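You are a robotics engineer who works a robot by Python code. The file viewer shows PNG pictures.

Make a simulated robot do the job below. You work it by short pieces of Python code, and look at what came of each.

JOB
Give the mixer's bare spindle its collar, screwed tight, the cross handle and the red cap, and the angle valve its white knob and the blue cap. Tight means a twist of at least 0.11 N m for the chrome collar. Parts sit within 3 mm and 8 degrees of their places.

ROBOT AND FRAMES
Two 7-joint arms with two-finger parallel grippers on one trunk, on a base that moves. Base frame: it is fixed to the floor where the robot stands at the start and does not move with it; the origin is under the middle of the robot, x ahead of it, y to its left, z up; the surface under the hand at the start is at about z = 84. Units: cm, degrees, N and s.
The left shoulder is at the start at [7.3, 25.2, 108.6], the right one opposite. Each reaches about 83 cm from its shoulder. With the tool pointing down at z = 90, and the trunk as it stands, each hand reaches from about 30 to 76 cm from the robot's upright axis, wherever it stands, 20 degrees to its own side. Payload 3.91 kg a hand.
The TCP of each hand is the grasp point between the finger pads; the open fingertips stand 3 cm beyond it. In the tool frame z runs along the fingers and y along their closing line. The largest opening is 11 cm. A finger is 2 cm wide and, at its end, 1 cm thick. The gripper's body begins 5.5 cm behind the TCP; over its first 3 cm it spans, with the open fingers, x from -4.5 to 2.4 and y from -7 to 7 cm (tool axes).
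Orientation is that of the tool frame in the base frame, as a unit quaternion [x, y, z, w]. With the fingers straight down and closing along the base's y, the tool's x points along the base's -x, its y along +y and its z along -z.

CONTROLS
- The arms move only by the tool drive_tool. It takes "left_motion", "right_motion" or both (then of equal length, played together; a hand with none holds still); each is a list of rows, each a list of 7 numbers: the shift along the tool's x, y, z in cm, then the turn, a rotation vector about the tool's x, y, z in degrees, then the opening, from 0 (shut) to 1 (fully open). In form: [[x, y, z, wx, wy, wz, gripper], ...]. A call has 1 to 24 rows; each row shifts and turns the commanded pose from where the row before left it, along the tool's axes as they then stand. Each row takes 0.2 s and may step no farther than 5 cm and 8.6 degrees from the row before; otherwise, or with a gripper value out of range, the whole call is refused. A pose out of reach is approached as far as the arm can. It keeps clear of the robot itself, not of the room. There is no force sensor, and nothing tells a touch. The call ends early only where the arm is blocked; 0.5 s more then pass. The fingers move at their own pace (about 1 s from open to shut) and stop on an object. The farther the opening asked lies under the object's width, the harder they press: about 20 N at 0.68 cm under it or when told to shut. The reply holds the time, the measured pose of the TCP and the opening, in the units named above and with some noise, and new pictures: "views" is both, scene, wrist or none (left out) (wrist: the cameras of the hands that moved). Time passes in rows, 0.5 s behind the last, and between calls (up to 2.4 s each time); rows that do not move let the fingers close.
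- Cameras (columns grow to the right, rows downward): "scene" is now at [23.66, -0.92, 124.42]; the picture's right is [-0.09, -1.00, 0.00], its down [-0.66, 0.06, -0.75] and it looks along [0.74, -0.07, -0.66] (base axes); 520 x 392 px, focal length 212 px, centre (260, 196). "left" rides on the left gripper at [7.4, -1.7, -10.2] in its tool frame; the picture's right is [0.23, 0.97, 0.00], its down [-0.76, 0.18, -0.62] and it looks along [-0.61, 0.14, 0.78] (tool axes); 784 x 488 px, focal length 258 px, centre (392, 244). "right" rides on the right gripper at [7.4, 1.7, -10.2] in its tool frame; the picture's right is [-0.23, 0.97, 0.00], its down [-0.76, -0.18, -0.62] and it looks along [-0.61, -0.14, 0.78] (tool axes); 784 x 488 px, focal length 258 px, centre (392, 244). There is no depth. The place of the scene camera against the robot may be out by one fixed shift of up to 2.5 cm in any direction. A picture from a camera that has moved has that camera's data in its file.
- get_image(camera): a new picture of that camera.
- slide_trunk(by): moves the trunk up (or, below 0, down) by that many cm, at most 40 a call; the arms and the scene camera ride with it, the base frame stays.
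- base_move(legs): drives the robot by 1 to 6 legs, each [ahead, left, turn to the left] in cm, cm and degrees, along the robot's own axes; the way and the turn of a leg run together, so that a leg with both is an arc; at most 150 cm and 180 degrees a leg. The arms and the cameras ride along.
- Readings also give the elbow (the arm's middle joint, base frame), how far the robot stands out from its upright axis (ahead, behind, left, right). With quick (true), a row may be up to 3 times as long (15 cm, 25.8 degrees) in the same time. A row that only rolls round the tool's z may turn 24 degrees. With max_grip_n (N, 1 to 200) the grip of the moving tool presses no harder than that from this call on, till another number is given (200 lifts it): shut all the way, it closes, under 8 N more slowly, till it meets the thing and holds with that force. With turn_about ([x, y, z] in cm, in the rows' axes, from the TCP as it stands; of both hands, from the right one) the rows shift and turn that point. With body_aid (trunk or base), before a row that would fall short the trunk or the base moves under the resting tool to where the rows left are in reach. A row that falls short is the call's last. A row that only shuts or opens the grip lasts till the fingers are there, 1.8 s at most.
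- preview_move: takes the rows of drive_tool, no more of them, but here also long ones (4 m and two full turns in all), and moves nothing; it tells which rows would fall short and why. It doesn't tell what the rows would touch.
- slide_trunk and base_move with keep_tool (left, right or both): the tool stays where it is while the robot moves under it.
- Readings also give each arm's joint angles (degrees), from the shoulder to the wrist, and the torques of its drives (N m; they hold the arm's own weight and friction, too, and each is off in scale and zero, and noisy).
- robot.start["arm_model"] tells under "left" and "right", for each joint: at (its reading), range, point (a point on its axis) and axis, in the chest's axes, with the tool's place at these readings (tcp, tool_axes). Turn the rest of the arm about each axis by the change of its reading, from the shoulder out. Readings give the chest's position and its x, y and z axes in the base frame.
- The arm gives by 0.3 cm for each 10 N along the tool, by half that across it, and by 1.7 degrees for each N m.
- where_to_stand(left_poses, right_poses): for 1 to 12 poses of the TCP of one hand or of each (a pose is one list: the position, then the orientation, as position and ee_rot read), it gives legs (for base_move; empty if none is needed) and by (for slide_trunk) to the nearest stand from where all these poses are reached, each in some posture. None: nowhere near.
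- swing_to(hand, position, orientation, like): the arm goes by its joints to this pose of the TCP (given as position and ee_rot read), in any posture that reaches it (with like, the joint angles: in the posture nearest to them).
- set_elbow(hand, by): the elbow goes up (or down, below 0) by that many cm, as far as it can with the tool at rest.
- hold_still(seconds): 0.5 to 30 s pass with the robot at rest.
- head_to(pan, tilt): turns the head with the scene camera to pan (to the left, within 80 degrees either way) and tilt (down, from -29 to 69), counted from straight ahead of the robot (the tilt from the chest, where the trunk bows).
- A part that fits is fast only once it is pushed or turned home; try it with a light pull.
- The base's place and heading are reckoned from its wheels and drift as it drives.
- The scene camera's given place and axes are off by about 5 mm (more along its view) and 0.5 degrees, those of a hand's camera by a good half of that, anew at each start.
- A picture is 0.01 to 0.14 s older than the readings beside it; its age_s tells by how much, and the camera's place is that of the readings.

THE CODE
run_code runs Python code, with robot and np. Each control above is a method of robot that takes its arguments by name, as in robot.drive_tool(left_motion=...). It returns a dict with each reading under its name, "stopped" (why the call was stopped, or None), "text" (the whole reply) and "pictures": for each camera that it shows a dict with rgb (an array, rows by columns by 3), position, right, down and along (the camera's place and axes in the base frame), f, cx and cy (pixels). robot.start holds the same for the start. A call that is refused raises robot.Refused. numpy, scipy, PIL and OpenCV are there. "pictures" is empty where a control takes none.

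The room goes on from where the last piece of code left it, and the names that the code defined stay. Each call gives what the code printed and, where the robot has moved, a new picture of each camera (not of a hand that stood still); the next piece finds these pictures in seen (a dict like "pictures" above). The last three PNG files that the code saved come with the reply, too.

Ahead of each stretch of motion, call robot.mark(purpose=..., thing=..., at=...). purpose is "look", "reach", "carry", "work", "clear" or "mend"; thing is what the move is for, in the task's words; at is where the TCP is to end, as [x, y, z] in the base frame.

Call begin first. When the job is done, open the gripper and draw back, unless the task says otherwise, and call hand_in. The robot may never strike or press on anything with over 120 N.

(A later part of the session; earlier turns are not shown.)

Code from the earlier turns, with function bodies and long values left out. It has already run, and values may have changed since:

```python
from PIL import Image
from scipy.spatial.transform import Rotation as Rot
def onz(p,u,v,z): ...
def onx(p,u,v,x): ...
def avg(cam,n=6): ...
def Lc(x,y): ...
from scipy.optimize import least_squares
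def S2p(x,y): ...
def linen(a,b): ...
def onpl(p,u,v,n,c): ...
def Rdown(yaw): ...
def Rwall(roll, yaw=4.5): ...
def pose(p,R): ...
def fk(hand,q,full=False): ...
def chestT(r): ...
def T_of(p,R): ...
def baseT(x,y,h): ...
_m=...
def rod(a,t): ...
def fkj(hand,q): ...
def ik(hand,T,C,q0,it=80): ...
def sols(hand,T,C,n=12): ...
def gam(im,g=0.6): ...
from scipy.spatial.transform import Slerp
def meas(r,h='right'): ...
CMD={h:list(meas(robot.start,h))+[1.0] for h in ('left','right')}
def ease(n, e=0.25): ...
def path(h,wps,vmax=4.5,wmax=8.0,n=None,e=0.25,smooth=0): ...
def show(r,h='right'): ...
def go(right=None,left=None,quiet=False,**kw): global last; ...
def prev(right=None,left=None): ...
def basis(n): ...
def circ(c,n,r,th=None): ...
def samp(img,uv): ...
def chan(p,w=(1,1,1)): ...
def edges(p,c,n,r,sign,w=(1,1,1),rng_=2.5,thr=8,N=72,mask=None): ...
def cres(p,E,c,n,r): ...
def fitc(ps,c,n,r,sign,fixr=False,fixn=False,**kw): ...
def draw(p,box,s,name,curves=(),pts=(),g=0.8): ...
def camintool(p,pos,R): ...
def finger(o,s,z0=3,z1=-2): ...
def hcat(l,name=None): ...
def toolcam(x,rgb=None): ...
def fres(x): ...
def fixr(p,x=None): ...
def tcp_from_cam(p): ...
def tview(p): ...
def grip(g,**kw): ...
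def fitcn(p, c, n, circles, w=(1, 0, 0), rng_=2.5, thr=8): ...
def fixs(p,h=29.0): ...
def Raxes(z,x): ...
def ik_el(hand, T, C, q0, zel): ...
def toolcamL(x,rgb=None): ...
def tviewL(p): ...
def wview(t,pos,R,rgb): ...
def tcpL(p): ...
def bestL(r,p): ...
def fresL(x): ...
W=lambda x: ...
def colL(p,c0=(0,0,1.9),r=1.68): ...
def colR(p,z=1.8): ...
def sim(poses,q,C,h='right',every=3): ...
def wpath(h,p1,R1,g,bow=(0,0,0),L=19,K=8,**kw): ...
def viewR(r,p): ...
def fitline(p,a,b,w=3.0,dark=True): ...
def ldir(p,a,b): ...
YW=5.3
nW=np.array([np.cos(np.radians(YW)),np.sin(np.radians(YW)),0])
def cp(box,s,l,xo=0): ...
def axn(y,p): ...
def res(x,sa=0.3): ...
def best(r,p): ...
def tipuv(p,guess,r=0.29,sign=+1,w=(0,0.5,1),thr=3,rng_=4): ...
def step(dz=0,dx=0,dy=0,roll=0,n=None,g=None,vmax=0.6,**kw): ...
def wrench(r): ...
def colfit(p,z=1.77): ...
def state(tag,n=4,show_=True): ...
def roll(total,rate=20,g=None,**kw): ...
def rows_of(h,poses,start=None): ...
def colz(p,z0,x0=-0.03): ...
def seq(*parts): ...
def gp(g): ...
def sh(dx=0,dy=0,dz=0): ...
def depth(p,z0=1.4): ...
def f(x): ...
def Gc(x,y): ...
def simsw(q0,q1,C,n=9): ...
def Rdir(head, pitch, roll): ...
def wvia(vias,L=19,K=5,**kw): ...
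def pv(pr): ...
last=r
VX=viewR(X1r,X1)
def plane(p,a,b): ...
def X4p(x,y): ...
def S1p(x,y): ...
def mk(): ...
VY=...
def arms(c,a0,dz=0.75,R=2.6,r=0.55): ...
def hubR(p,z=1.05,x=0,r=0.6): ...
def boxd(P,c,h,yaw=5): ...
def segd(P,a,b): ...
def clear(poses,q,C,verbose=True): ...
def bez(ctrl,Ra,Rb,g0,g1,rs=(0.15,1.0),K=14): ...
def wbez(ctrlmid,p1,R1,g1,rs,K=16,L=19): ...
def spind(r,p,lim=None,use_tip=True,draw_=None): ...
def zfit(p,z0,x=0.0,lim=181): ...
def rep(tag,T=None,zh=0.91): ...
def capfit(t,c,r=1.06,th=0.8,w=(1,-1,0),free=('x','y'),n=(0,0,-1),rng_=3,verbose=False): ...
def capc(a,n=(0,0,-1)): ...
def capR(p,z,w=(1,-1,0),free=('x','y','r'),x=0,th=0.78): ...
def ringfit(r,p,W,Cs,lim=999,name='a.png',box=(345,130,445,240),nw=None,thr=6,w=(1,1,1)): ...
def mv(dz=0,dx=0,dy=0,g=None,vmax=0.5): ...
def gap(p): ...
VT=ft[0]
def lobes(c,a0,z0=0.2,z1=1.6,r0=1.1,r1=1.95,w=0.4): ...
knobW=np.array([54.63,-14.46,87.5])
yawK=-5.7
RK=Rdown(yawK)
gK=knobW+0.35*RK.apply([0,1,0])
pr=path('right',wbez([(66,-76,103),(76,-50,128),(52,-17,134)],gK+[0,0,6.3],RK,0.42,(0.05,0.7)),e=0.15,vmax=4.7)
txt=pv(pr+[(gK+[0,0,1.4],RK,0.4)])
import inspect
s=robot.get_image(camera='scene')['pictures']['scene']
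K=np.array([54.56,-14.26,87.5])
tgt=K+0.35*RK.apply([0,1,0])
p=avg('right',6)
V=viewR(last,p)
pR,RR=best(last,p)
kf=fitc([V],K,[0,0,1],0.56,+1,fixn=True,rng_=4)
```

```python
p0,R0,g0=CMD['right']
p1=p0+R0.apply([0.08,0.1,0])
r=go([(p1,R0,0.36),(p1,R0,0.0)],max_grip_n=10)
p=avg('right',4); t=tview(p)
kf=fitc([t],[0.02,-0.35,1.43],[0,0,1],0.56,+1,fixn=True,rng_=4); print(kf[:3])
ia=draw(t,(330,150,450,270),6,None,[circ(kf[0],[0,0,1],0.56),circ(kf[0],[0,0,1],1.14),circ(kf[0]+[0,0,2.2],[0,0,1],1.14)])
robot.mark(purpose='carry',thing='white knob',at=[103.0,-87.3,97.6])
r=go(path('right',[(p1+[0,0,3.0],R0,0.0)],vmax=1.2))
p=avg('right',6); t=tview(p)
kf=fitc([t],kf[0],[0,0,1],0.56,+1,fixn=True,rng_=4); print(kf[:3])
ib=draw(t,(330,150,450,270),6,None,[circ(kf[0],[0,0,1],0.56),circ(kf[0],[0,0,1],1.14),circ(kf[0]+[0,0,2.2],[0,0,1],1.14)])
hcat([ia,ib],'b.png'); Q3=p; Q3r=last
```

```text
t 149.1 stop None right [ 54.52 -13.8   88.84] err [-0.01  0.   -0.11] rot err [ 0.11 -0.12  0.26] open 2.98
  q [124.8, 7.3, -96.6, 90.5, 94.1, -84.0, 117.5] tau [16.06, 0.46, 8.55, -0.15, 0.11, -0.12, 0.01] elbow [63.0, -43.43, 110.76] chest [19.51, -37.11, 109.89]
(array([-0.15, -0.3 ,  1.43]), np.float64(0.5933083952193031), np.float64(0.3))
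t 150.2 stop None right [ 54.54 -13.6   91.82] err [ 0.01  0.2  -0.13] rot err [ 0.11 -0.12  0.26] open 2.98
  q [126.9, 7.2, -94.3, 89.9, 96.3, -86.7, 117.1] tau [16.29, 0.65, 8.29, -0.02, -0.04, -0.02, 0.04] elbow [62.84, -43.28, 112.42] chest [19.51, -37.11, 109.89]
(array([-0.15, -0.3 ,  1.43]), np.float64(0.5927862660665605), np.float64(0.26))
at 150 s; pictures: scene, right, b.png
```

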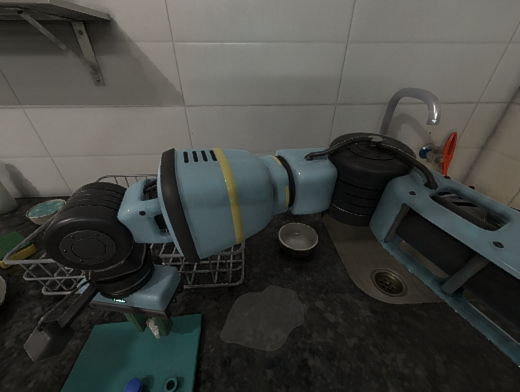

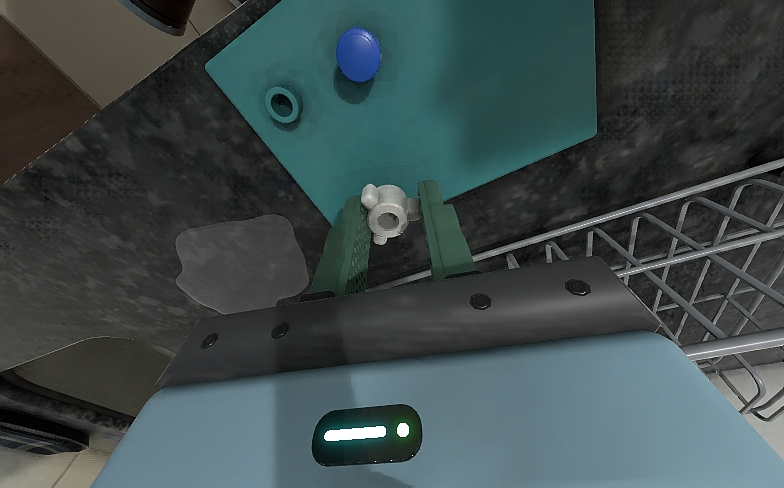

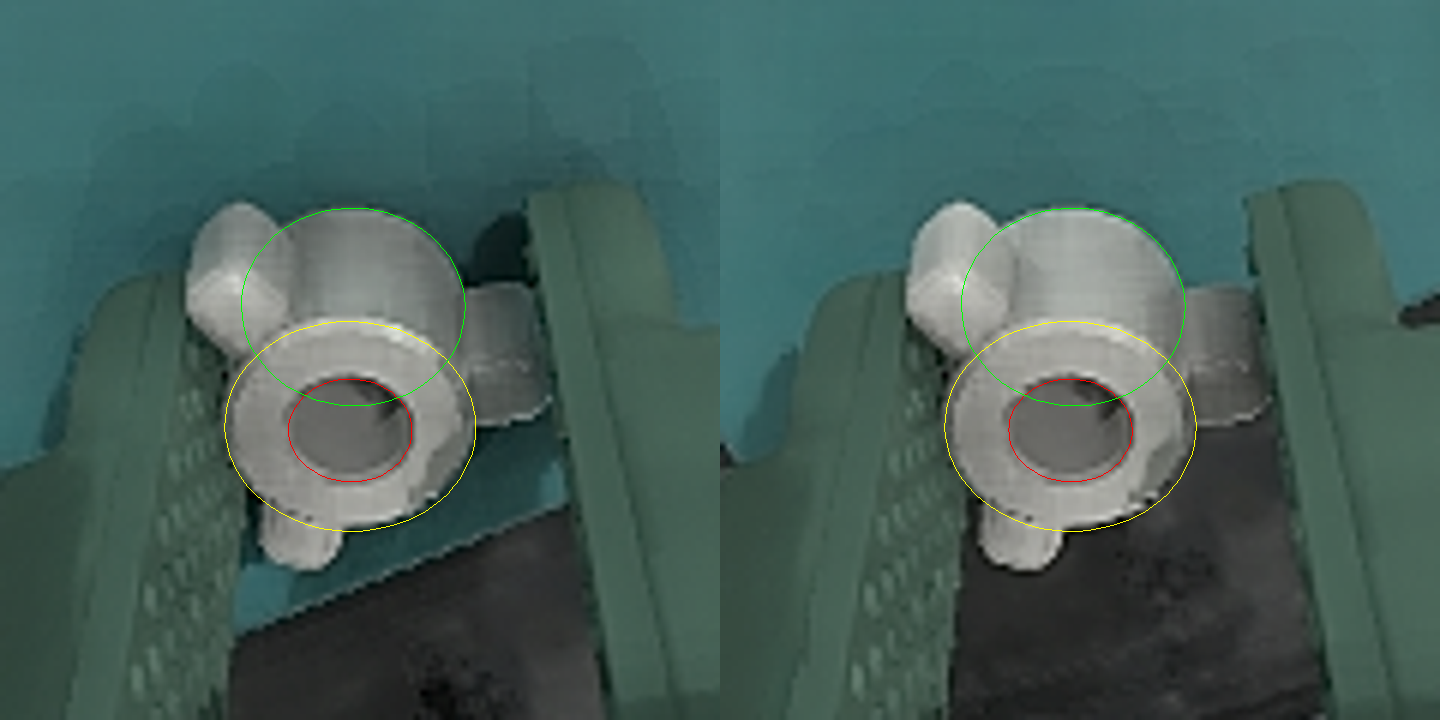

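```python
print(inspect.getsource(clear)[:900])
q=np.array(last['right_joint angles'])
KH=np.array([-0.09,-0.30,0])
for ro in (-90,-70,-110):
  for mids,rs in [([(52,-17,134),(76,-52,128),(66,-80,103)],(0.3,0.95)),([(52,-17,130),(74,-52,126),(68,-86,104)],(0.3,0.9))]:
    RV=Rwall(ro,YW); pT=VT-7.6*nW-RV.apply(KH)
    wp=wbez(mids,pT,RV,0.0,rs)
    PS=path('right',wp,vmax=4.0,e=0.18)
    print(ro,mids,len(PS)); 
    qq=clear(PS,q,chestT(last),ro==-90); print(qq.round())
    print(pv(PS))
```

```text
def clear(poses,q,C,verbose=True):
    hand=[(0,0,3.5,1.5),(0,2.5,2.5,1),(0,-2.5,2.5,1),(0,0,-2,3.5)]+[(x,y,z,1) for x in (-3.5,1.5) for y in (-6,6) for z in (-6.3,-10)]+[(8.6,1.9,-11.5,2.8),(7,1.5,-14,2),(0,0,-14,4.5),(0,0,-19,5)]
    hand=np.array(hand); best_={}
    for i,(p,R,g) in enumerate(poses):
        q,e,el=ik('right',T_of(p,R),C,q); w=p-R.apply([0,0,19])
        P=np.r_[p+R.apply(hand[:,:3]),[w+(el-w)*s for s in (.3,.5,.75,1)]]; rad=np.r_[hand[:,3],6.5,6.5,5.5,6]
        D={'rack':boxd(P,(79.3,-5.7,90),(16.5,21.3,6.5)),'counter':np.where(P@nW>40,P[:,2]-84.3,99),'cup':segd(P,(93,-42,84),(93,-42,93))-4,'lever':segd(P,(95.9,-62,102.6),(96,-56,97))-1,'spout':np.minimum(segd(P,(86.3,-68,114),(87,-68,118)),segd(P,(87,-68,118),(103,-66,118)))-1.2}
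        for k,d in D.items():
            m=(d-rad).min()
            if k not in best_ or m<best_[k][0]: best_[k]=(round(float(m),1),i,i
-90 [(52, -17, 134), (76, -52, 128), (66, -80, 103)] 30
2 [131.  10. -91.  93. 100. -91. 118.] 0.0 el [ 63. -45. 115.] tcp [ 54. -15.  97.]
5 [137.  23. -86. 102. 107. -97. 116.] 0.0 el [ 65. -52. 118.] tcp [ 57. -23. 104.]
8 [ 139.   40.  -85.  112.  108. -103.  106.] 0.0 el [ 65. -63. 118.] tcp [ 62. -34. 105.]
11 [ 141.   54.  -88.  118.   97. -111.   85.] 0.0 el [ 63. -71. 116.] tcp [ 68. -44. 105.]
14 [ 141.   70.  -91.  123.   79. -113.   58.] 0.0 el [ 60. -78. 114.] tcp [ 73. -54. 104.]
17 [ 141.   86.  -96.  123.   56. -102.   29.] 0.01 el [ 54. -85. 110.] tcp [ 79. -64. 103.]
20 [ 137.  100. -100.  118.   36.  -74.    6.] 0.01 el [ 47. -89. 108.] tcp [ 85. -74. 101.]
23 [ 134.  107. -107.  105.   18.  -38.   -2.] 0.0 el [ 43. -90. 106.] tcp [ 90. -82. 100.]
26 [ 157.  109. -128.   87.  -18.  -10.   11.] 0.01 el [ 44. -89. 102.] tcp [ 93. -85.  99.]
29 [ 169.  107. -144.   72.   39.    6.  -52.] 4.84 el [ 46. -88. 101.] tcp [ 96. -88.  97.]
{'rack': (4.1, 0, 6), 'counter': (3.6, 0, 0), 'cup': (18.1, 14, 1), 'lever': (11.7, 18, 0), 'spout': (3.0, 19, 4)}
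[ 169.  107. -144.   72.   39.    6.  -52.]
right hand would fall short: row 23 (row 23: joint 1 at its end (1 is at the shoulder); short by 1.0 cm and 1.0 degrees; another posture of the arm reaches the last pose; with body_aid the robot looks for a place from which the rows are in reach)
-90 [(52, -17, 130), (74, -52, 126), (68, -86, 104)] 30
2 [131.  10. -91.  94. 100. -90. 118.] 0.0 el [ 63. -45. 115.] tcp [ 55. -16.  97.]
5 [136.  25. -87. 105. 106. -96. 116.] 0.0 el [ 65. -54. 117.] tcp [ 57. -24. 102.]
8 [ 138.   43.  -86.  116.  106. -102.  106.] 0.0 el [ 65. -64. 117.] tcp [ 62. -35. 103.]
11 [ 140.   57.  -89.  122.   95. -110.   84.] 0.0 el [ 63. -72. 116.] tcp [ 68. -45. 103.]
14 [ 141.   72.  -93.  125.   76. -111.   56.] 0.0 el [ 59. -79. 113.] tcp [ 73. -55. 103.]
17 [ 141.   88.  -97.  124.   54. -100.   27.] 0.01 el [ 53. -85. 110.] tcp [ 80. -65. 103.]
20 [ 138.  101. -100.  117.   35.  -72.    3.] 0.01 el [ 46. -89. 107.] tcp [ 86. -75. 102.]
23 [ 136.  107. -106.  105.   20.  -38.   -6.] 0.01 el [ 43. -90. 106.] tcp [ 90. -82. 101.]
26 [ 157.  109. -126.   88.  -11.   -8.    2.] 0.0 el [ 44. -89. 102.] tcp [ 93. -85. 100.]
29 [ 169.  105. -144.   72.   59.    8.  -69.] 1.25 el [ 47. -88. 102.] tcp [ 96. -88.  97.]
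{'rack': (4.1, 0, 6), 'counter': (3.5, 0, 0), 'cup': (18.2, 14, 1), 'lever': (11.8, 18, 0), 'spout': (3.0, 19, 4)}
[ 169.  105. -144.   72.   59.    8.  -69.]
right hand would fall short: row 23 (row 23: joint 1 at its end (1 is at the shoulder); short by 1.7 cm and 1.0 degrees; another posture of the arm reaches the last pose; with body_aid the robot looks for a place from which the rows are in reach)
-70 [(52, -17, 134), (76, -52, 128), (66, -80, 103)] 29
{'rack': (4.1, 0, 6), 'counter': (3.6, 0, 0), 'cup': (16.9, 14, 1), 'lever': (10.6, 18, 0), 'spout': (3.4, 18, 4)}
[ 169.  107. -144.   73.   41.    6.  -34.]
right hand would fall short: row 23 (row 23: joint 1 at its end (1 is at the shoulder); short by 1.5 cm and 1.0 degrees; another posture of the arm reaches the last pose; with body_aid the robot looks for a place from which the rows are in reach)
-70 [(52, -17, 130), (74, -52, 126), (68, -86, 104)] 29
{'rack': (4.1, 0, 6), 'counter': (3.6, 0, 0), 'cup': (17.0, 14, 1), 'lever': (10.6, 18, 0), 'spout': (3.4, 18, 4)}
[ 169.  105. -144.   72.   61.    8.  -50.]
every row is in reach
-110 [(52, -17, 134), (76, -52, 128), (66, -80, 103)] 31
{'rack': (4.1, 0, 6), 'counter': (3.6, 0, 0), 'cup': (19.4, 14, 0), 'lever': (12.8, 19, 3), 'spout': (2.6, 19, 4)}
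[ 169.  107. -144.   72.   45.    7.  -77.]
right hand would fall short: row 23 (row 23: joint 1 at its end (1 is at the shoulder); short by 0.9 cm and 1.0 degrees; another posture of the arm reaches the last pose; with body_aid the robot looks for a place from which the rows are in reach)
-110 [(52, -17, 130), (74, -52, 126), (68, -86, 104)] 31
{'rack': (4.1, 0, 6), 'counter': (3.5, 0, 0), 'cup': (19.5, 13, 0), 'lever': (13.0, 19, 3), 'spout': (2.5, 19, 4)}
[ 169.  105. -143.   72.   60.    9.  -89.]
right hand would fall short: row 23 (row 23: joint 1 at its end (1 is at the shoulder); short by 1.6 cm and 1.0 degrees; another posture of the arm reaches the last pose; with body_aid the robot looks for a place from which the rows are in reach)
at 150 s; pictures: scene
```

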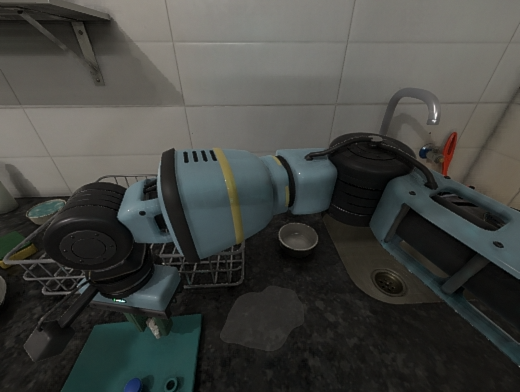

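```python
# postures during earlier wall work
C=chestT(last); rg=_m['right'][3]
def ikfix(T,q0,j=0):
    Tl=np.linalg.inv(C)@T; idx=[i for i in range(7) if i!=j]
    def f(x):
        q=np.array(q0,float); q[idx]=x; p,Rt,J,Pp=fkj('right',q)
        return np.r_[Tl[:3,3]-p,20*Rot.from_matrix(Tl[:3,:3]@Rt.T).as_rotvec()]
    s=least_squares(f,np.array(q0,float)[idx]); q=np.array(q0,float); q[idx]=s.x
    p,Rt,J,Pp=fkj('right',q); sv=np.linalg.svd(J*np.array([1,1,1,20,20,20.])[:,None],compute_uv=False)
    return q,np.linalg.norm(s.fun),(C@np.r_[Pp[3],1])[:3],sv[-1]
for d in (10,7.6,5,2.9):
    RV=Rwall(-90,YW); T=T_of(VT-d*nW,RV); print('d',d)
    q=np.array([150,100,-130,70,60,15,-70.])
    for q1 in (168,160,150,140,130,120,110,100,90,70,50):
        q[0]=q1; q,e,el,sv=ikfix(T,q); print('  ',q.round(),round(e,2),el.round(),round(sv,1))
```

```text
d 10
   [ 168.  111. -135.   78.   39.    4.  -54.] 0.0 [ 44. -89. 100.] 4.1
   [ 160.  108. -133.   78.   69.    7.  -79.] 0.0 [ 44. -89. 102.] 2.1
   [ 150.  106. -128.   78.   80.   11.  -86.] 0.0 [ 45. -89. 104.] 1.8
   [ 140.  104. -123.   78.   86.   15.  -88.] 0.0 [ 45. -89. 105.] 2.1
   [ 130.  103. -117.   78.   90.   18.  -88.] 0.0 [ 45. -89. 107.] 2.5
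   [ 120.  102. -110.   78.   93.   20.  -88.] 0.0 [ 46. -89. 108.] 2.8
   [ 110.  101. -103.   78.   95.   22.  -88.] 0.0 [ 46. -89. 109.] 3.1
   [100. 101. -96.  78.  97.  24. -87.] 0.0 [ 46. -89. 110.] 3.4
   [ 90. 101. -88.  78.  98.  26. -87.] 0.0 [ 47. -89. 111.] 3.6
   [ 70. 101. -74.  78. 102.  30. -85.] 0.0 [ 48. -88. 112.] 4.2
   [ 50. 103. -60.  78. 106.  35. -83.] 0.0 [ 49. -87. 114.] 4.8
d 7.6
   [ 168.  104. -142.   72.   65.    9.  -73.] 0.0 [ 47. -88. 103.] 2.4
   [ 160.  102. -138.   72.   75.   12.  -79.] 0.0 [ 47. -88. 104.] 2.1
   [ 150.  100. -133.   72.   81.   15.  -82.] 0.0 [ 47. -88. 105.] 2.2
   [ 140.   99. -126.   72.   85.   17.  -83.] 0.0 [ 48. -88. 106.] 2.4
   [ 130.   98. -118.   72.   88.   19.  -83.] 0.0 [ 48. -88. 107.] 2.6
   [ 120.   97. -111.   72.   90.   20.  -84.] 0.0 [ 48. -88. 108.] 2.8
   [ 110.   97. -103.   72.   92.   22.  -83.] 0.0 [ 48. -88. 108.] 3.0
   [100.  97. -94.  72.  93.  23. -83.] 0.0 [ 49. -88. 109.] 3.1
   [ 90.  97. -86.  72.  95.  24. -83.] 0.0 [ 49. -88. 110.] 3.3
   [ 70.  97. -70.  72.  97.  27. -82.] 0.0 [ 49. -88. 111.] 3.6
   [ 50.  99. -55.  72. 101.  30. -81.] 0.0 [ 50. -87. 112.] 4.0
d 5
   [ 168.   95. -153.   65.   78.   17.  -75.] 0.0 [ 50. -87. 106.] 2.5
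   [ 160.   94. -148.   65.   81.   18.  -76.] 0.0 [ 50. -87. 107.] 2.6
   [ 150.   93. -139.   65.   83.   19.  -77.] 0.0 [ 50. -87. 107.] 2.7
   [ 140.   92. -130.   65.   84.   20.  -77.] 0.0 [ 51. -87. 107.] 2.7
   [ 130.   92. -121.   65.   85.   20.  -77.] 0.0 [ 51. -87. 108.] 2.8
   [ 120.   92. -112.   65.   86.   21.  -77.] 0.0 [ 51. -87. 108.] 2.8
   [ 110.   92. -102.   65.   87.   21.  -77.] 0.0 [ 51. -87. 108.] 2.8
   [100.  92. -93.  65.  87.  22. -77.] 0.0 [ 51. -87. 108.] 2.9
   [ 90.  92. -83.  65.  88.  22. -77.] 0.0 [ 51. -87. 108.] 2.9
   [ 70.  92. -65.  65.  89.  23. -77.] 0.0 [ 51. -87. 109.] 2.9
   [ 50.  93. -46.  65.  91.  24. -77.] 0.0 [ 51. -86. 109.] 3.0
d 2.9
   [ 168.   78. -180.   59.  101.   32.  -71.] 0.12 [ 55. -84. 112.] 3.4
   [ 160.   65. -199.   59.  120.   46.  -62.] 0.0 [ 59. -79. 115.] 5.4
   [ 150.   54. -212.   59.  135.   57.  -52.] 0.0 [ 62. -74. 116.] 7.0
   [ 140.   46. -224.   59.  149.   63.  -42.] 0.0 [ 64. -70. 114.] 8.2
   [ 130.   40. -236.   59.  163.   68.  -32.] 0.0 [ 65. -67. 111.] 9.1
   [ 120.   35. -247.   59.  176.   70.  -21.] 0.0 [ 66. -65. 107.] 9.5
   [ 110.   32. -257.   59.  188.   69.  -11.] 0.0 [ 66. -64. 103.] 9.5
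   [ 100.   31. -268.   59.  200.   67.   -2.] 0.0 [ 65. -64.  99.] 9.0
   [  90.   32. -279.   59.  212.   63.    8.] 0.0 [ 63. -65.  96.] 8.3
   [  70.   38. -301.   59.  235.   50.   24.] 0.0 [ 59. -70.  91.] 6.4
   [  50.   51. -324.   59.  263.   30.   35.] 0.0 [ 54. -78.  91.] 4.1
at 150 s; pictures: none, as the robot has not moved
```

```python
def simq(poses,q):
    out=[]
    for p,R,g in poses:
        q,e,el=ik('right',T_of(p,R),C,q)
        _,_,J,_=fkj('right',q); sv=np.linalg.svd(J*np.array([1,1,1,20,20,20.])[:,None],compute_uv=False)[-1]
        out.append((q.copy(),e,el,sv))
    return out
q0=np.array(last['right_joint angles'])
def mk(mids,rs,ro,d=7.6,vmax=4.0):
    RV=Rwall(ro,YW); pT=VT-d*nW-RV.apply(KH)
    PS=path('right',wbez(mids,pT,RV,0.0,rs),vmax=vmax,e=0.18)
    ins=[(pT+nW*s,RV,0.0) for s in np.linspace(0.5,5.5,6)]
    return PS,ins
import itertools,time
res=[]; t0=time.time()
for m3 in [(66,-70,100),(66,-76,95),(72,-72,97),(62,-72,96),(70,-66,100),(74,-74,96)]:
  for rs in [(0.15,0.6),(0.25,0.7),(0.3,0.8)]:
    for ro in (-90,-45):
        mids=[(52,-17,134),(72,-50,126),m3]
        PS,ins=mk(mids,rs,ro); o=simq(PS+ins,q0)
        Q=np.array([x[0] for x in o]); n=len(PS)
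        res.append((min(x[3] for x in o[n-1:]),m3,rs,ro,Q[n-1].round(),Q[-1].round(),round(max(x[1] for x in o),2),Q[:,0].max().round()))
res.sort(key=lambda x:-x[0])
for x in res[:36]: print(round(x[0],2),*x[1:])
print(time.time()-t0)
```

```text
2.36 (62, -72, 96) (0.25, 0.7) -90 [ 169.  107. -144.   72.   42.    6.  -55.] [ 144.   83. -146.   55.   88.   26.  -68.] 7.13 169.0
2.36 (66, -76, 95) (0.3, 0.8) -90 [ 169.  108. -144.   73.   30.    5.  -44.] [ 144.   83. -146.   55.   88.   26.  -68.] 7.67 169.0
2.36 (62, -72, 96) (0.3, 0.8) -90 [ 169.  108. -144.   73.   32.    6.  -46.] [ 144.   83. -146.   55.   88.   26.  -68.] 7.46 169.0
2.36 (66, -70, 100) (0.15, 0.6) -90 [ 169.  107. -144.   72.   45.    7.  -57.] [ 144.   83. -146.   55.   88.   26.  -68.] 7.19 169.0
2.36 (62, -72, 96) (0.15, 0.6) -90 [ 169.  106. -144.   72.   50.    7.  -61.] [ 144.   83. -146.   55.   88.   26.  -68.] 6.89 169.0
2.36 (66, -76, 95) (0.25, 0.7) -90 [ 169.  107. -144.   72.   38.    6.  -51.] [ 144.   83. -146.   55.   88.   26.  -68.] 7.39 169.0
2.36 (66, -76, 95) (0.15, 0.6) -90 [ 169.  107. -144.   72.   45.    7.  -57.] [ 144.   83. -146.   55.   88.   26.  -68.] 7.18 169.0
2.36 (66, -70, 100) (0.3, 0.8) -90 [ 169.  108. -144.   73.   29.    5.  -44.] [ 144.   83. -146.   55.   88.   26.  -68.] 7.66 169.0
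2.36 (66, -70, 100) (0.25, 0.7) -90 [ 169.  107. -144.   72.   39.    6.  -52.] [ 144.   83. -146.   55.   88.   26.  -68.] 7.34 169.0
2.29 (66, -70, 100) (0.3, 0.8) -45 [ 169.  110. -143.   74.    9.    4.   19.] [ 145.   83. -146.   56.   89.   26.  -25.] 8.07 169.0
2.29 (62, -72, 96) (0.25, 0.7) -45 [ 169.  109. -143.   73.   22.    5.    8.] [ 145.   83. -146.   56.   89.   26.  -25.] 7.52 169.0
2.29 (66, -76, 95) (0.15, 0.6) -45 [ 169.  109. -144.   73.   27.    5.    3.] [ 145.   83. -146.   56.   89.   26.  -25.] 7.41 169.0
2.29 (66, -70, 100) (0.15, 0.6) -45 [ 169.  109. -144.   73.   27.    5.    3.] [ 145.   83. -146.   56.   89.   26.  -25.] 7.44 169.0
2.29 (62, -72, 96) (0.15, 0.6) -45 [ 169.  108. -144.   73.   31.    5.   -1.] [ 145.   83. -146.   56.   89.   26.  -25.] 7.22 169.0
2.29 (66, -70, 100) (0.25, 0.7) -45 [ 169.  109. -143.   73.   18.    4.   11.] [ 145.   83. -146.   56.   89.   26.  -25.] 7.74 169.0
2.29 (66, -76, 95) (0.25, 0.7) -45 [ 169.  109. -143.   73.   17.    4.   12.] [ 145.   83. -146.   56.   89.   26.  -25.] 7.74 169.0
2.29 (62, -72, 96) (0.3, 0.8) -45 [ 169.  109. -143.   73.   16.    4.   13.] [ 145.   83. -146.   56.   89.   26.  -25.] 7.62 169.0
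2.29 (66, -76, 95) (0.3, 0.8) -45 [ 169.  109. -143.   74.   12.    4.   16.] [ 145.   83. -146.   56.   89.   26.  -25.] 7.9 169.0
2.14 (70, -66, 100) (0.3, 0.8) -90 [ 159.  102. -139.   72. -104.  -13.  100.] [ 144.   83. -146.   55.  -92.  -26.  112.] 0.02 169.0
2.14 (72, -72, 97) (0.25, 0.7) -90 [ 159.  102. -139.   72. -104.  -13.  100.] [ 144.   83. -146.   55.  -92.  -26.  112.] 0.02 169.0
2.14 (74, -74, 96) (0.25, 0.7) -90 [ 159.  102. -139.   72. -104.  -13.  100.] [ 144.   83. -146.   55.  -92.  -26.  112.] 0.02 169.0
2.14 (72, -72, 97) (0.15, 0.6) -90 [ 159.  102. -139.   72. -104.  -13.  100.] [ 144.   83. -146.   55.  -92.  -26.  112.] 0.19 169.0
2.14 (74, -74, 96) (0.15, 0.6) -90 [ 159.  102. -139.   72. -104.  -13.  100.] [ 144.   83. -146.   55.  -92.  -26.  112.] 0.04 169.0
2.14 (72, -72, 97) (0.3, 0.8) -90 [ 159.  102. -139.   72. -104.  -13.  100.] [ 144.   83. -146.   55.  -92.  -26.  112.] 0.02 169.0
2.14 (74, -74, 96) (0.3, 0.8) -90 [ 159.  102. -139.   72. -104.  -13.  100.] [ 144.   83. -146.   55.  -92.  -26.  112.] 0.02 169.0
2.14 (70, -66, 100) (0.25, 0.7) -90 [ 159.  102. -139.   72. -104.  -13.  100.] [ 144.   83. -146.   55.  -92.  -26.  112.] 0.27 169.0
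2.14 (70, -66, 100) (0.15, 0.6) -90 [ 159.  102. -139.   72. -104.  -13.  100.] [ 144.   83. -146.   55.  -92.  -26.  112.] 1.45 169.0
2.07 (74, -74, 96) (0.3, 0.8) -45 [ 158.  102. -138.   73. -102.  -13.  143.] [ 145.   83. -146.   56.  -91.  -26.  155.] 0.02 163.0
2.06 (70, -66, 100) (0.3, 0.8) -45 [ 160.  102. -139.   73. -103.  -12.  144.] [ 145.   83. -146.   56.  -91.  -26.  155.] 0.02 169.0
2.06 (70, -66, 100) (0.15, 0.6) -45 [ 160.  102. -139.   73. -103.  -12.  143.] [ 145.   83. -146.   56.  -91.  -26.  155.] 0.57 169.0
2.06 (72, -72, 97) (0.3, 0.8) -45 [ 160.  102. -139.   73. -103.  -12.  144.] [ 145.   83. -146.   56.  -91.  -26.  155.] 0.02 169.0
2.06 (70, -66, 100) (0.25, 0.7) -45 [ 160.  102. -139.   73. -103.  -12.  144.] [ 145.   83. -146.   56.  -91.  -26.  155.] 0.02 169.0
2.06 (72, -72, 97) (0.25, 0.7) -45 [ 160.  102. -139.   73. -103.  -12.  144.] [ 145.   83. -146.   56.  -91.  -26.  155.] 0.02 169.0
2.06 (72, -72, 97) (0.15, 0.6) -45 [ 160.  102. -139.   73. -103.  -12.  144.] [ 145.   83. -146.   56.  -91.  -26.  155.] 0.02 169.0
2.06 (74, -74, 96) (0.15, 0.6) -45 [ 160.  102. -139.   73. -103.  -12.  144.] [ 145.   83. -146.   56.  -91.  -26.  155.] 0.02 169.0
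2.06 (74, -74, 96) (0.25, 0.7) -45 [ 160.  102. -139.   73. -103.  -12.  144.] [ 145.   83. -146.   56.  -91.  -26.  155.] 0.02 169.0
8.7789306640625
at 150 s; pictures: none, as the robot has not moved
```

```python
from math import comb
def cpath(mids,pT,RV,rs,over=(0,0),g1=0.0,K=24,L=19,so=0.8):
    p0,R0,g0=CMD['right']; c=np.array([p0-R0.apply([0,0,L])]+[np.array(x,float) for x in mids]+[pT-RV.apply([0,0,L])]); n=len(c)-1
    sl=Slerp([0,1],Rot.concatenate([R0,RV])); out=[]
    yW=np.array([-nW[1],nW[0],0])
    for s in np.linspace(0,1,K+1)[1:]:
        w=sum(comb(n,k)*s**k*(1-s)**(n-k)*c[k] for k in range(n+1)); u=np.clip((s-rs[0])/(rs[1]-rs[0]),0,1)
        b=np.interp(s,[0,so-0.35,so,1],[0,0,1,0]); b=np.sin(b*np.pi/2)
        R=Rot.from_rotvec(np.radians(b*(-over[0]*yW+over[1]*np.array([0,0,1.]))))*sl(u)
        out.append((w+R.apply([0,0,L]),R,g0+(g1-g0)*s))
    return out
res=[]
for mids in [[(52,-17,134),(72,-50,126),(72,-80,97)],[(52,-17,126),(72,-50,118),(74,-84,97)],[(54,-20,122),(78,-50,114),(76,-84,97)]]:
  for rs in [(0.2,0.7)]:
    for over in [(0,0),(15,0),(25,0),(15,-15),(0,-20),(25,-15),(20,15)]:
      for so in (0.8,0.9):
        RV=Rwall(-90,YW); pT=VT-7.6*nW-RV.apply(KH)
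        PS=path('right',cpath(mids,pT,RV,rs,over,so=so),vmax=4.0,e=0.18); ins=[(pT+nW*s,RV,0.0) for s in np.linspace(0.5,5.5,6)]
        o=simq(PS+ins,q0); Q=np.array([x[0] for x in o]); n=len(PS)
        print(mids[0],rs,over,so,n,'sv',round(min(x[3] for x in o[n-1:]),2),Q[n-1].round(),Q[-1].round(),'e',round(max(x[1] for x in o),2),'q1max',Q[:,0].max().round(),'q6min',Q[:,5].min().round())
```

```text
(52, -17, 134) (0.2, 0.7) (0, 0) 0.8 31 sv 2.36 [ 169.  108. -144.   73.   35.    6.  -49.] [ 144.   83. -146.   55.   88.   26.  -68.] e 7.66 q1max 169.0 q6min -114.0
(52, -17, 134) (0.2, 0.7) (0, 0) 0.9 31 sv 2.36 [ 169.  108. -144.   73.   35.    6.  -49.] [ 144.   83. -146.   55.   88.   26.  -68.] e 7.66 q1max 169.0 q6min -114.0
(52, -17, 134) (0.2, 0.7) (15, 0) 0.8 33 sv 2.14 [ 158.  101. -138.   72. -103.  -13.  100.] [ 144.   83. -146.   55.  -92.  -26.  112.] e 0.02 q1max 169.0 q6min -114.0
(52, -17, 134) (0.2, 0.7) (15, 0) 0.9 32 sv 2.15 [ 157.  101. -138.   72. -103.  -13.  100.] [ 144.   83. -146.   55.  -92.  -26.  112.] e 0.02 q1max 169.0 q6min -114.0
(52, -17, 134) (0.2, 0.7) (25, 0) 0.8 34 sv 2.36 [ 146.   99. -131.   72.  -97.  -16.   98.] [ 139.   84. -139.   55.  -93.  -25.  112.] e 0.02 q1max 154.0 q6min -114.0
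(52, -17, 134) (0.2, 0.7) (25, 0) 0.9 34 sv 2.27 [ 150.  100. -133.   72.  -99.  -15.   98.] [ 143.   83. -143.   55.  -92.  -26.  111.] e 0.02 q1max 160.0 q6min -114.0
(52, -17, 134) (0.2, 0.7) (15, -15) 0.8 32 sv 2.17 [ 155.  101. -137.   72. -102.  -14.   99.] [ 144.   83. -146.   55.  -92.  -26.  112.] e 0.02 q1max 162.0 q6min -114.0
(52, -17, 134) (0.2, 0.7) (15, -15) 0.9 33 sv 2.21 [ 153.  100. -135.   72. -100.  -15.   99.] [ 144.   83. -146.   55.  -92.  -26.  112.] e 0.02 q1max 158.0 q6min -114.0
(52, -17, 134) (0.2, 0.7) (0, -20) 0.8 30 sv 2.36 [ 169.  109. -143.   73.   12.    5.  -28.] [ 144.   83. -146.   55.   88.   26.  -68.] e 8.41 q1max 169.0 q6min -114.0
(52, -17, 134) (0.2, 0.7) (0, -20) 0.9 32 sv 2.14 [ 159.  102. -139.   72. -104.  -13.  100.] [ 144.   83. -146.   55.  -92.  -26.  112.] e 0.02 q1max 169.0 q6min -114.0
(52, -17, 134) (0.2, 0.7) (25, -15) 0.8 33 sv 2.37 [ 145.   99. -130.   72.  -97.  -16.   98.] [ 139.   84. -139.   55.  -94.  -25.  112.] e 0.02 q1max 154.0 q6min -114.0
(52, -17, 134) (0.2, 0.7) (25, -15) 0.9 34 sv 2.38 [ 145.   99. -130.   72.  -97.  -17.   98.] [ 139.   84. -138.   55.  -94.  -25.  112.] e 0.02 q1max 153.0 q6min -114.0
(52, -17, 134) (0.2, 0.7) (20, 15) 0.8 35 sv 2.17 [ 156.  101. -137.   72. -102.  -14.  100.] [ 144.   83. -146.   55.  -92.  -26.  112.] e 0.02 q1max 166.0 q6min -114.0
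(52, -17, 134) (0.2, 0.7) (20, 15) 0.9 34 sv 2.16 [ 159.  102. -139.   72. -105.  -13.  101.] [ 144.   83. -146.   55.  -92.  -26.  112.] e 0.02 q1max 169.0 q6min -114.0
(52, -17, 126) (0.2, 0.7) (0, 0) 0.8 29 sv 2.36 [ 169.  108. -144.   73.   32.    6.  -46.] [ 144.   83. -146.   55.   88.   26.  -68.] e 7.76 q1max 169.0 q6min -109.0
(52, -17, 126) (0.2, 0.7) (0, 0) 0.9 29 sv 2.36 [ 169.  108. -144.   73.   32.    6.  -46.] [ 144.   83. -146.   55.   88.   26.  -68.] e 7.76 q1max 169.0 q6min -109.0
(52, -17, 126) (0.2, 0.7) (15, 0) 0.8 31 sv 2.18 [ 155.  101. -136.   72. -101.  -14.   99.] [ 144.   83. -146.   55.  -92.  -26.  112.] e 0.02 q1max 163.0 q6min -109.0
(52, -17, 126) (0.2, 0.7) (15, 0) 0.9 31 sv 2.14 [ 158.  101. -138.   72. -103.  -13.  100.] [ 144.   83. -146.   55.  -92.  -26.  112.] e 0.02 q1max 169.0 q6min -109.0
(52, -17, 126) (0.2, 0.7) (25, 0) 0.8 33 sv 2.38 [ 145.   99. -130.   72.  -97.  -17.   98.] [ 139.   84. -138.   55.  -94.  -25.  112.] e 0.02 q1max 153.0 q6min -109.0
(52, -17, 126) (0.2, 0.7) (25, 0) 0.9 33 sv 2.28 [ 149.  100. -133.   72.  -99.  -15.   98.] [ 142.   83. -143.   55.  -92.  -26.  111.] e 0.02 q1max 159.0 q6min -109.0
(52, -17, 126) (0.2, 0.7) (15, -15) 0.8 30 sv 2.21 [ 153.  100. -135.   72. -100.  -15.   99.] [ 144.   83. -146.   55.  -92.  -26.  112.] e 0.02 q1max 158.0 q6min -109.0
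(52, -17, 126) (0.2, 0.7) (15, -15) 0.9 32 sv 2.22 [ 152.  100. -135.   72. -100.  -15.   98.] [ 144.   83. -146.   55.  -92.  -26.  111.] e 0.02 q1max 158.0 q6min -109.0
(52, -17, 126) (0.2, 0.7) (0, -20) 0.8 29 sv 2.14 [ 159.  102. -139.   72. -104.  -13.  100.] [ 144.   83. -146.   55.  -92.  -26.  112.] e 0.02 q1max 169.0 q6min -109.0
(52, -17, 126) (0.2, 0.7) (0, -20) 0.9 31 sv 2.14 [ 159.  102. -139.   72. -104.  -13.  100.] [ 144.   83. -146.   55.  -92.  -26.  112.] e 0.02 q1max 169.0 q6min -109.0
(52, -17, 126) (0.2, 0.7) (25, -15) 0.8 32 sv 2.4 [ 144.   99. -129.   72.  -96.  -17.   98.] [ 138.   84. -137.   55.  -94.  -25.  112.] e 0.02 q1max 152.0 q6min -109.0
(52, -17, 126) (0.2, 0.7) (25, -15) 0.9 33 sv 2.38 [ 145.   99. -130.   72.  -97.  -17.   98.] [ 139.   84. -138.   55.  -94.  -25.  112.] e 0.02 q1max 153.0 q6min -109.0
(52, -17, 126) (0.2, 0.7) (20, 15) 0.8 34 sv 2.21 [ 153.  100. -136.   72. -101.  -14.   99.] [ 144.   83. -146.   55.  -92.  -26.  112.] e 0.02 q1max 161.0 q6min -109.0
(52, -17, 126) (0.2, 0.7) (20, 15) 0.9 33 sv 2.16 [ 160.  102. -139.   72. -105.  -13.  101.] [ 144.   83. -146.   55.  -92.  -26.  112.] e 0.02 q1max 168.0 q6min -109.0
(54, -20, 122) (0.2, 0.7) (0, 0) 0.8 29 sv 2.14 [ 159.  102. -139.   72. -104.  -13.  100.] [ 144.   83. -146.   55.  -92.  -26.  112.] e 0.02 q1max 169.0 q6min -104.0
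(54, -20, 122) (0.2, 0.7) (0, 0) 0.9 29 sv 2.14 [ 159.  102. -139.   72. -104.  -13.  100.] [ 144.   83. -146.   55.  -92.  -26.  112.] e 0.02 q1max 169.0 q6min -104.0
(54, -20, 122) (0.2, 0.7) (15, 0) 0.8 31 sv 2.35 [ 146.   99. -131.   72.  -97.  -16.   98.] [ 140.   84. -139.   55.  -93.  -25.  112.] e 0.02 q1max 152.0 q6min -104.0
(54, -20, 122) (0.2, 0.7) (15, 0) 0.9 31 sv 2.3 [ 148.  100. -132.   72.  -98.  -16.   98.] [ 141.   84. -142.   55.  -93.  -26.  112.] e 0.02 q1max 155.0 q6min -104.0
(54, -20, 122) (0.2, 0.7) (25, 0) 0.8 33 sv 2.47 [ 141.   99. -127.   72.  -95.  -17.   97.] [ 135.   84. -134.   55.  -95.  -25.  112.] e 0.02 q1max 149.0 q6min -104.0
(54, -20, 122) (0.2, 0.7) (25, 0) 0.9 33 sv 2.42 [ 143.   99. -129.   72.  -96.  -17.   97.] [ 137.   84. -136.   55.  -94.  -25.  112.] e 0.02 q1max 150.0 q6min -104.0
(54, -20, 122) (0.2, 0.7) (15, -15) 0.8 30 sv 2.32 [ 147.   99. -132.   72.  -97.  -16.   98.] [ 141.   84. -141.   55.  -93.  -25.  112.] e 0.02 q1max 151.0 q6min -104.0
(54, -20, 122) (0.2, 0.7) (15, -15) 0.9 32 sv 2.35 [ 146.   99. -131.   72.  -97.  -16.   98.] [ 140.   84. -139.   55.  -93.  -25.  112.] e 0.02 q1max 150.0 q6min -104.0
(54, -20, 122) (0.2, 0.7) (0, -20) 0.8 29 sv 2.14 [ 159.  102. -139.   72. -104.  -13.  100.] [ 144.   83. -146.   55.  -92.  -26.  112.] e 0.02 q1max 169.0 q6min -104.0
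(54, -20, 122) (0.2, 0.7) (0, -20) 0.9 31 sv 2.14 [ 159.  102. -139.   72. -104.  -13.  100.] [ 144.   83. -146.   55.  -92.  -26.  112.] e 0.02 q1max 169.0 q6min -104.0
(54, -20, 122) (0.2, 0.7) (25, -15) 0.8 32 sv 2.45 [ 141.   99. -128.   72.  -95.  -17.   97.] [ 136.   84. -135.   55.  -95.  -25.  112.] e 0.02 q1max 149.0 q6min -104.0
(54, -20, 122) (0.2, 0.7) (25, -15) 0.9 33 sv 2.46 [ 141.   99. -127.   72.  -95.  -17.   97.] [ 136.   84. -134.   55.  -95.  -25.  112.] e 0.02 q1max 148.0 q6min -104.0
(54, -20, 122) (0.2, 0.7) (20, 15) 0.8 34 sv 2.4 [ 144.   99. -129.   72.  -97.  -17.   98.] [ 138.   84. -137.   55.  -94.  -25.  112.] e 0.02 q1max 150.0 q6min -104.0
(54, -20, 122) (0.2, 0.7) (20, 15) 0.9 33 sv 2.26 [ 150.  100. -134.   72.  -99.  -15.   99.] [ 143.   83. -144.   55.  -92.  -26.  111.] e 0.02 q1max 155.0 q6min -104.0
at 150 s; pictures: none, as the robot has not moved
```

```python
print(last['trunk travel left (down, up)'], last['chest position'], last['chest axes'])
C0=chestT(last); sv0=list(CMD['right'])
for up in (0,4,6,8,10,12):
  C=C0.copy(); C[2,3]+=up; CMD['right']=[sv0[0]+[0,0,up],sv0[1],sv0[2]]
  for mids,rs,over in [([(54,-20,122+up/2),(78,-50,114),(76,-84,99)],(0.2,0.8),(0,0)),([(54,-20,122+up/2),(78,-50,114),(76,-84,97)],(0.2,0.7),(10,0))]:
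        RV=Rwall(-90,YW); pT=VT-7.6*nW-RV.apply(KH)
        PS=path('right',cpath(mids,pT,RV,rs,over),vmax=4.0,e=0.18); ins=[(pT+nW*s,RV,0.0) for s in np.linspace(0.5,5.5,6)]
        o=simq(PS+ins,q0); Q=np.array([x[0] for x in o]); n=len(PS)
        print(up,rs,over,n,'sv',round(min(x[3] for x in o[n-1:]),2),Q[n-1].round(),Q[-1].round(),'e',round(max(x[1] for x in o),2),'q1max',Q[:,0].max().round(),'q6min',Q[:,5].min().round(),'el',o[-1][2].round())
CMD['right']=sv0; C=C0
```

```text
[-35.2, 16.2] [19.51, -37.11, 109.89] [[0.7537, 0.4163, -0.5086], [-0.4835, 0.8753, 0.0], [0.4452, 0.2459, 0.861]]
0 (0.2, 0.8) (0, 0) 28 sv 2.14 [ 159.  102. -139.   72. -104.  -13.  100.] [ 144.   83. -146.   55.  -92.  -26.  112.] e 0.02 q1max 169.0 q6min -103.0 el [ 55. -84. 109.]
0 (0.2, 0.7) (10, 0) 30 sv 2.24 [ 151.  100. -134.   72.  -99.  -15.   98.] [ 144.   83. -145.   55.  -92.  -26.  111.] e 0.02 q1max 157.0 q6min -104.0 el [ 54. -84. 109.]
4 (0.2, 0.8) (0, 0) 28 sv 3.56 [ 151.   96. -146.   69.  -92.  -25.   98.] [ 131.   78. -146.   51.  -83.  -35.  113.] e 0.02 q1max 155.0 q6min -101.0 el [ 56. -82. 112.]
4 (0.2, 0.7) (10, 0) 30 sv 3.71 [ 142.   95. -139.   69.  -90.  -27.   98.] [ 132.   78. -146.   51.  -83.  -35.  113.] e 0.02 q1max 146.0 q6min -102.0 el [ 56. -82. 112.]
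6 (0.2, 0.8) (0, 0) 28 sv 4.4 [ 141.   92. -145.   66.  -86.  -32.   99.] [ 125.   76. -146.   48.  -79.  -39.  114.] e 0.02 q1max 144.0 q6min -99.0 el [ 57. -81. 113.]
6 (0.2, 0.7) (10, 0) 30 sv 4.4 [ 138.   92. -142.   66.  -85.  -32.   99.] [ 125.   76. -146.   48.  -79.  -39.  114.] e 0.02 q1max 145.0 q6min -100.0 el [ 57. -81. 113.]
8 (0.2, 0.8) (0, 0) 28 sv 4.31 [ 132.   88. -145.   64.  -81.  -38.  101.] [ 118.   73. -146.   44.  -75.  -42.  116.] e 0.02 q1max 140.0 q6min -98.0 el [ 58. -80. 114.]
8 (0.2, 0.7) (10, 0) 30 sv 4.31 [ 133.   88. -146.   64.  -81.  -38.  101.] [ 118.   73. -146.   44.  -75.  -42.  116.] e 0.02 q1max 144.0 q6min -99.0 el [ 58. -80. 114.]
10 (0.2, 0.8) (0, 0) 28 sv 4.03 [ 125.   84. -145.   61.  -76.  -44.  103.] [ 112.   69. -146.   40.  -71.  -45.  118.] e 0.02 q1max 139.0 q6min -97.0 el [ 59. -79. 114.]
10 (0.2, 0.7) (10, 0) 30 sv 4.03 [ 126.   84. -146.   61.  -76.  -44.  103.] [ 112.   69. -146.   40.  -71.  -45.  118.] e 0.02 q1max 143.0 q6min -98.0 el [ 59. -79. 114.]
12 (0.2, 0.8) (0, 0) 28 sv 3.48 [ 118.   80. -145.   58.  -72.  -48.  105.] [ 104.   66. -145.   34.  -67.  -47.  122.] e 0.02 q1max 138.0 q6min -95.0 el [ 60. -78. 114.]
12 (0.2, 0.7) (10, 0) 30 sv 3.48 [ 118.   80. -146.   58.  -72.  -48.  105.] [ 104.   66. -146.   34.  -67.  -47.  122.] e 0.02 q1max 142.0 q6min -96.0 el [ 60. -78. 114.]
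at 150 s; pictures: none, as the robot has not moved
```

```python
T=T_of(CMD['right'][0],CMD['right'][1]); q=q0.copy()
for q1 in (120,110,100,90,80,70,60):
    q[0]=q1; q,e,el,sv=ikfix(T,q); print('start',q.round(),round(e,2),el.round(),round(sv,1))
    for mids,rs,over in [([(54,-20,122),(78,-50,114),(76,-84,99)],(0.2,0.8),(0,0)),([(54,-20,124),(76,-50,118),(74,-82,98)],(0.2,0.7),(10,0))]:
        RV=Rwall(-90,YW); pT=VT-7.6*nW-RV.apply(KH)
        PS=path('right',cpath(mids,pT,RV,rs,over),vmax=4.0,e=0.18); ins=[(pT+nW*s,RV,0.0) for s in np.linspace(0.5,5.5,6)]
        o=simq(PS+ins,q); Q=np.array([x[0] for x in o]); n=len(PS)
        print('     ',rs,over,n,'sv',round(min(x[3] for x in o[n-1:]),2),round(min(x[3] for x in o[:n]),2),Q[n-1].round(),Q[-1].round(),'e',round(max(x[1] for x in o),2),'q1max',Q[:,0].max().round(),'q6min',Q[:,5].min().round(),'el',o[-1][2].round(), 'elz',round(min(x[2][2] for x in o)))
```

```text
start [120.   7. -86.  90.  89. -94. 117.] 0.0 [ 63. -43. 109.] 10.9
      (0.2, 0.8) (0, 0) 28 sv 2.19 1.47 [ 154.  101. -136.   72. -101.  -14.   99.] [ 144.   83. -146.   55.  -92.  -26.  112.] e 0.02 q1max 158.0 q6min -110.0 el [ 55. -84. 109.] elz 104
      (0.2, 0.7) (10, 0) 31 sv 2.49 2.49 [ 140.   98. -126.   72.  -95.  -18.   97.] [ 134.   84. -133.   55.  -95.  -24.  112.] e 0.02 q1max 143.0 q6min -113.0 el [ 54. -84. 108.] elz 106
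start [ 110.    6.  -74.   90.   79. -105.  116.] 0.0 [ 62. -43. 104.] 11.6
      (0.2, 0.8) (0, 0) 28 sv 2.56 2.18 [ 137.   98. -124.   72.  -94.  -18.   97.] [ 132.   85. -130.   55.  -96.  -24.  112.] e 0.02 q1max 138.0 q6min -114.0 el [ 54. -84. 108.] elz 104
      (0.2, 0.7) (10, 0) 31 sv 2.55 2.55 [ 137.   98. -124.   72.  -94.  -18.   97.] [ 132.   84. -130.   55.  -96.  -24.  112.] e 0.02 q1max 140.0 q6min -114.0 el [ 54. -84. 108.] elz 104
start [ 100.    2.  -62.   90.   67. -116.  113.] 0.0 [ 60. -41.  98.] 12.2
      (0.2, 0.8) (0, 0) 28 sv 2.56 2.18 [ 137.   98. -124.   72.  -94.  -18.   97.] [ 132.   85. -130.   55.  -96.  -24.  112.] e 0.02 q1max 138.0 q6min -114.0 el [ 54. -84. 108.] elz 100
      (0.2, 0.7) (10, 0) 31 sv 2.55 2.55 [ 137.   98. -124.   72.  -94.  -18.   97.] [ 132.   84. -130.   55.  -96.  -24.  112.] e 0.02 q1max 140.0 q6min -114.0 el [ 54. -84. 108.] elz 100
start [  90.   -5.  -49.   90.   51. -127.  105.] 0.0 [ 56. -39.  94.] 12.8
      (0.2, 0.8) (0, 0) 28 sv 2.56 2.18 [ 137.   98. -124.   72.  -94.  -18.   97.] [ 132.   85. -130.   55.  -96.  -24.  112.] e 0.02 q1max 138.0 q6min -114.0 el [ 54. -84. 108.] elz 100
      (0.2, 0.7) (10, 0) 31 sv 2.55 2.55 [ 137.   98. -124.   72.  -94.  -18.   97.] [ 132.   84. -130.   55.  -96.  -24.  112.] e 0.02 q1max 140.0 q6min -114.0 el [ 54. -84. 108.] elz 100
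start [  80.  -16.  -35.   90.   24. -137.   88.] 0.0 [ 50. -36.  90.] 13.2
      (0.2, 0.8) (0, 0) 28 sv 2.56 2.18 [ 137.   98. -124.   72.  -94.  -18.   97.] [ 132.   85. -130.   55.  -96.  -24.  112.] e 0.02 q1max 138.0 q6min -114.0 el [ 54. -84. 108.] elz 100
      (0.2, 0.7) (10, 0) 31 sv 2.55 2.55 [ 137.   98. -124.   72.  -94.  -18.   97.] [ 132.   84. -130.   55.  -96.  -24.  112.] e 0.02 q1max 140.0 q6min -114.0 el [ 54. -84. 108.] elz 100
start [  70.  -35.  -16.   90.  -22. -138.   54.] 0.0 [ 40. -32.  90.] 12.0
      (0.2, 0.8) (0, 0) 28 sv 4.75 5.56 [  46.   42.   52.   72.   69.  -41. -140.] [  59.   46.   44.   55.   73.  -37. -151.] e 35.19 q1max 81.0 q6min -114.0 el [ 56. -75.  91.] elz 83
      (0.2, 0.7) (10, 0) 31 sv 3.87 3.51 [  34.   50.   44.   72.   81.  -29. -135.] [  51.   53.   33.   55.   87.  -29. -148.] e 36.6 q1max 84.0 q6min -114.0 el [ 54. -78.  92.] elz 83
start [  60.  -59.    0.   95.  -61. -119.   30.] 1.66 [ 29. -28.  95.] 8.5
      (0.2, 0.8) (0, 0) 28 sv 4.75 5.56 [  46.   42.   52.   72.   69.  -41. -140.] [  59.   46.   44.   55.   73.  -37. -151.] e 35.19 q1max 81.0 q6min -114.0 el [ 56. -75.  91.] elz 83
      (0.2, 0.7) (10, 0) 31 sv 3.87 3.51 [  34.   50.   44.   72.   81.  -29. -135.] [  51.   53.   33.   55.   87.  -29. -148.] e 36.6 q1max 84.0 q6min -114.0 el [ 54. -78.  92.] elz 83
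at 150 s; pictures: none, as the robot has not moved
```

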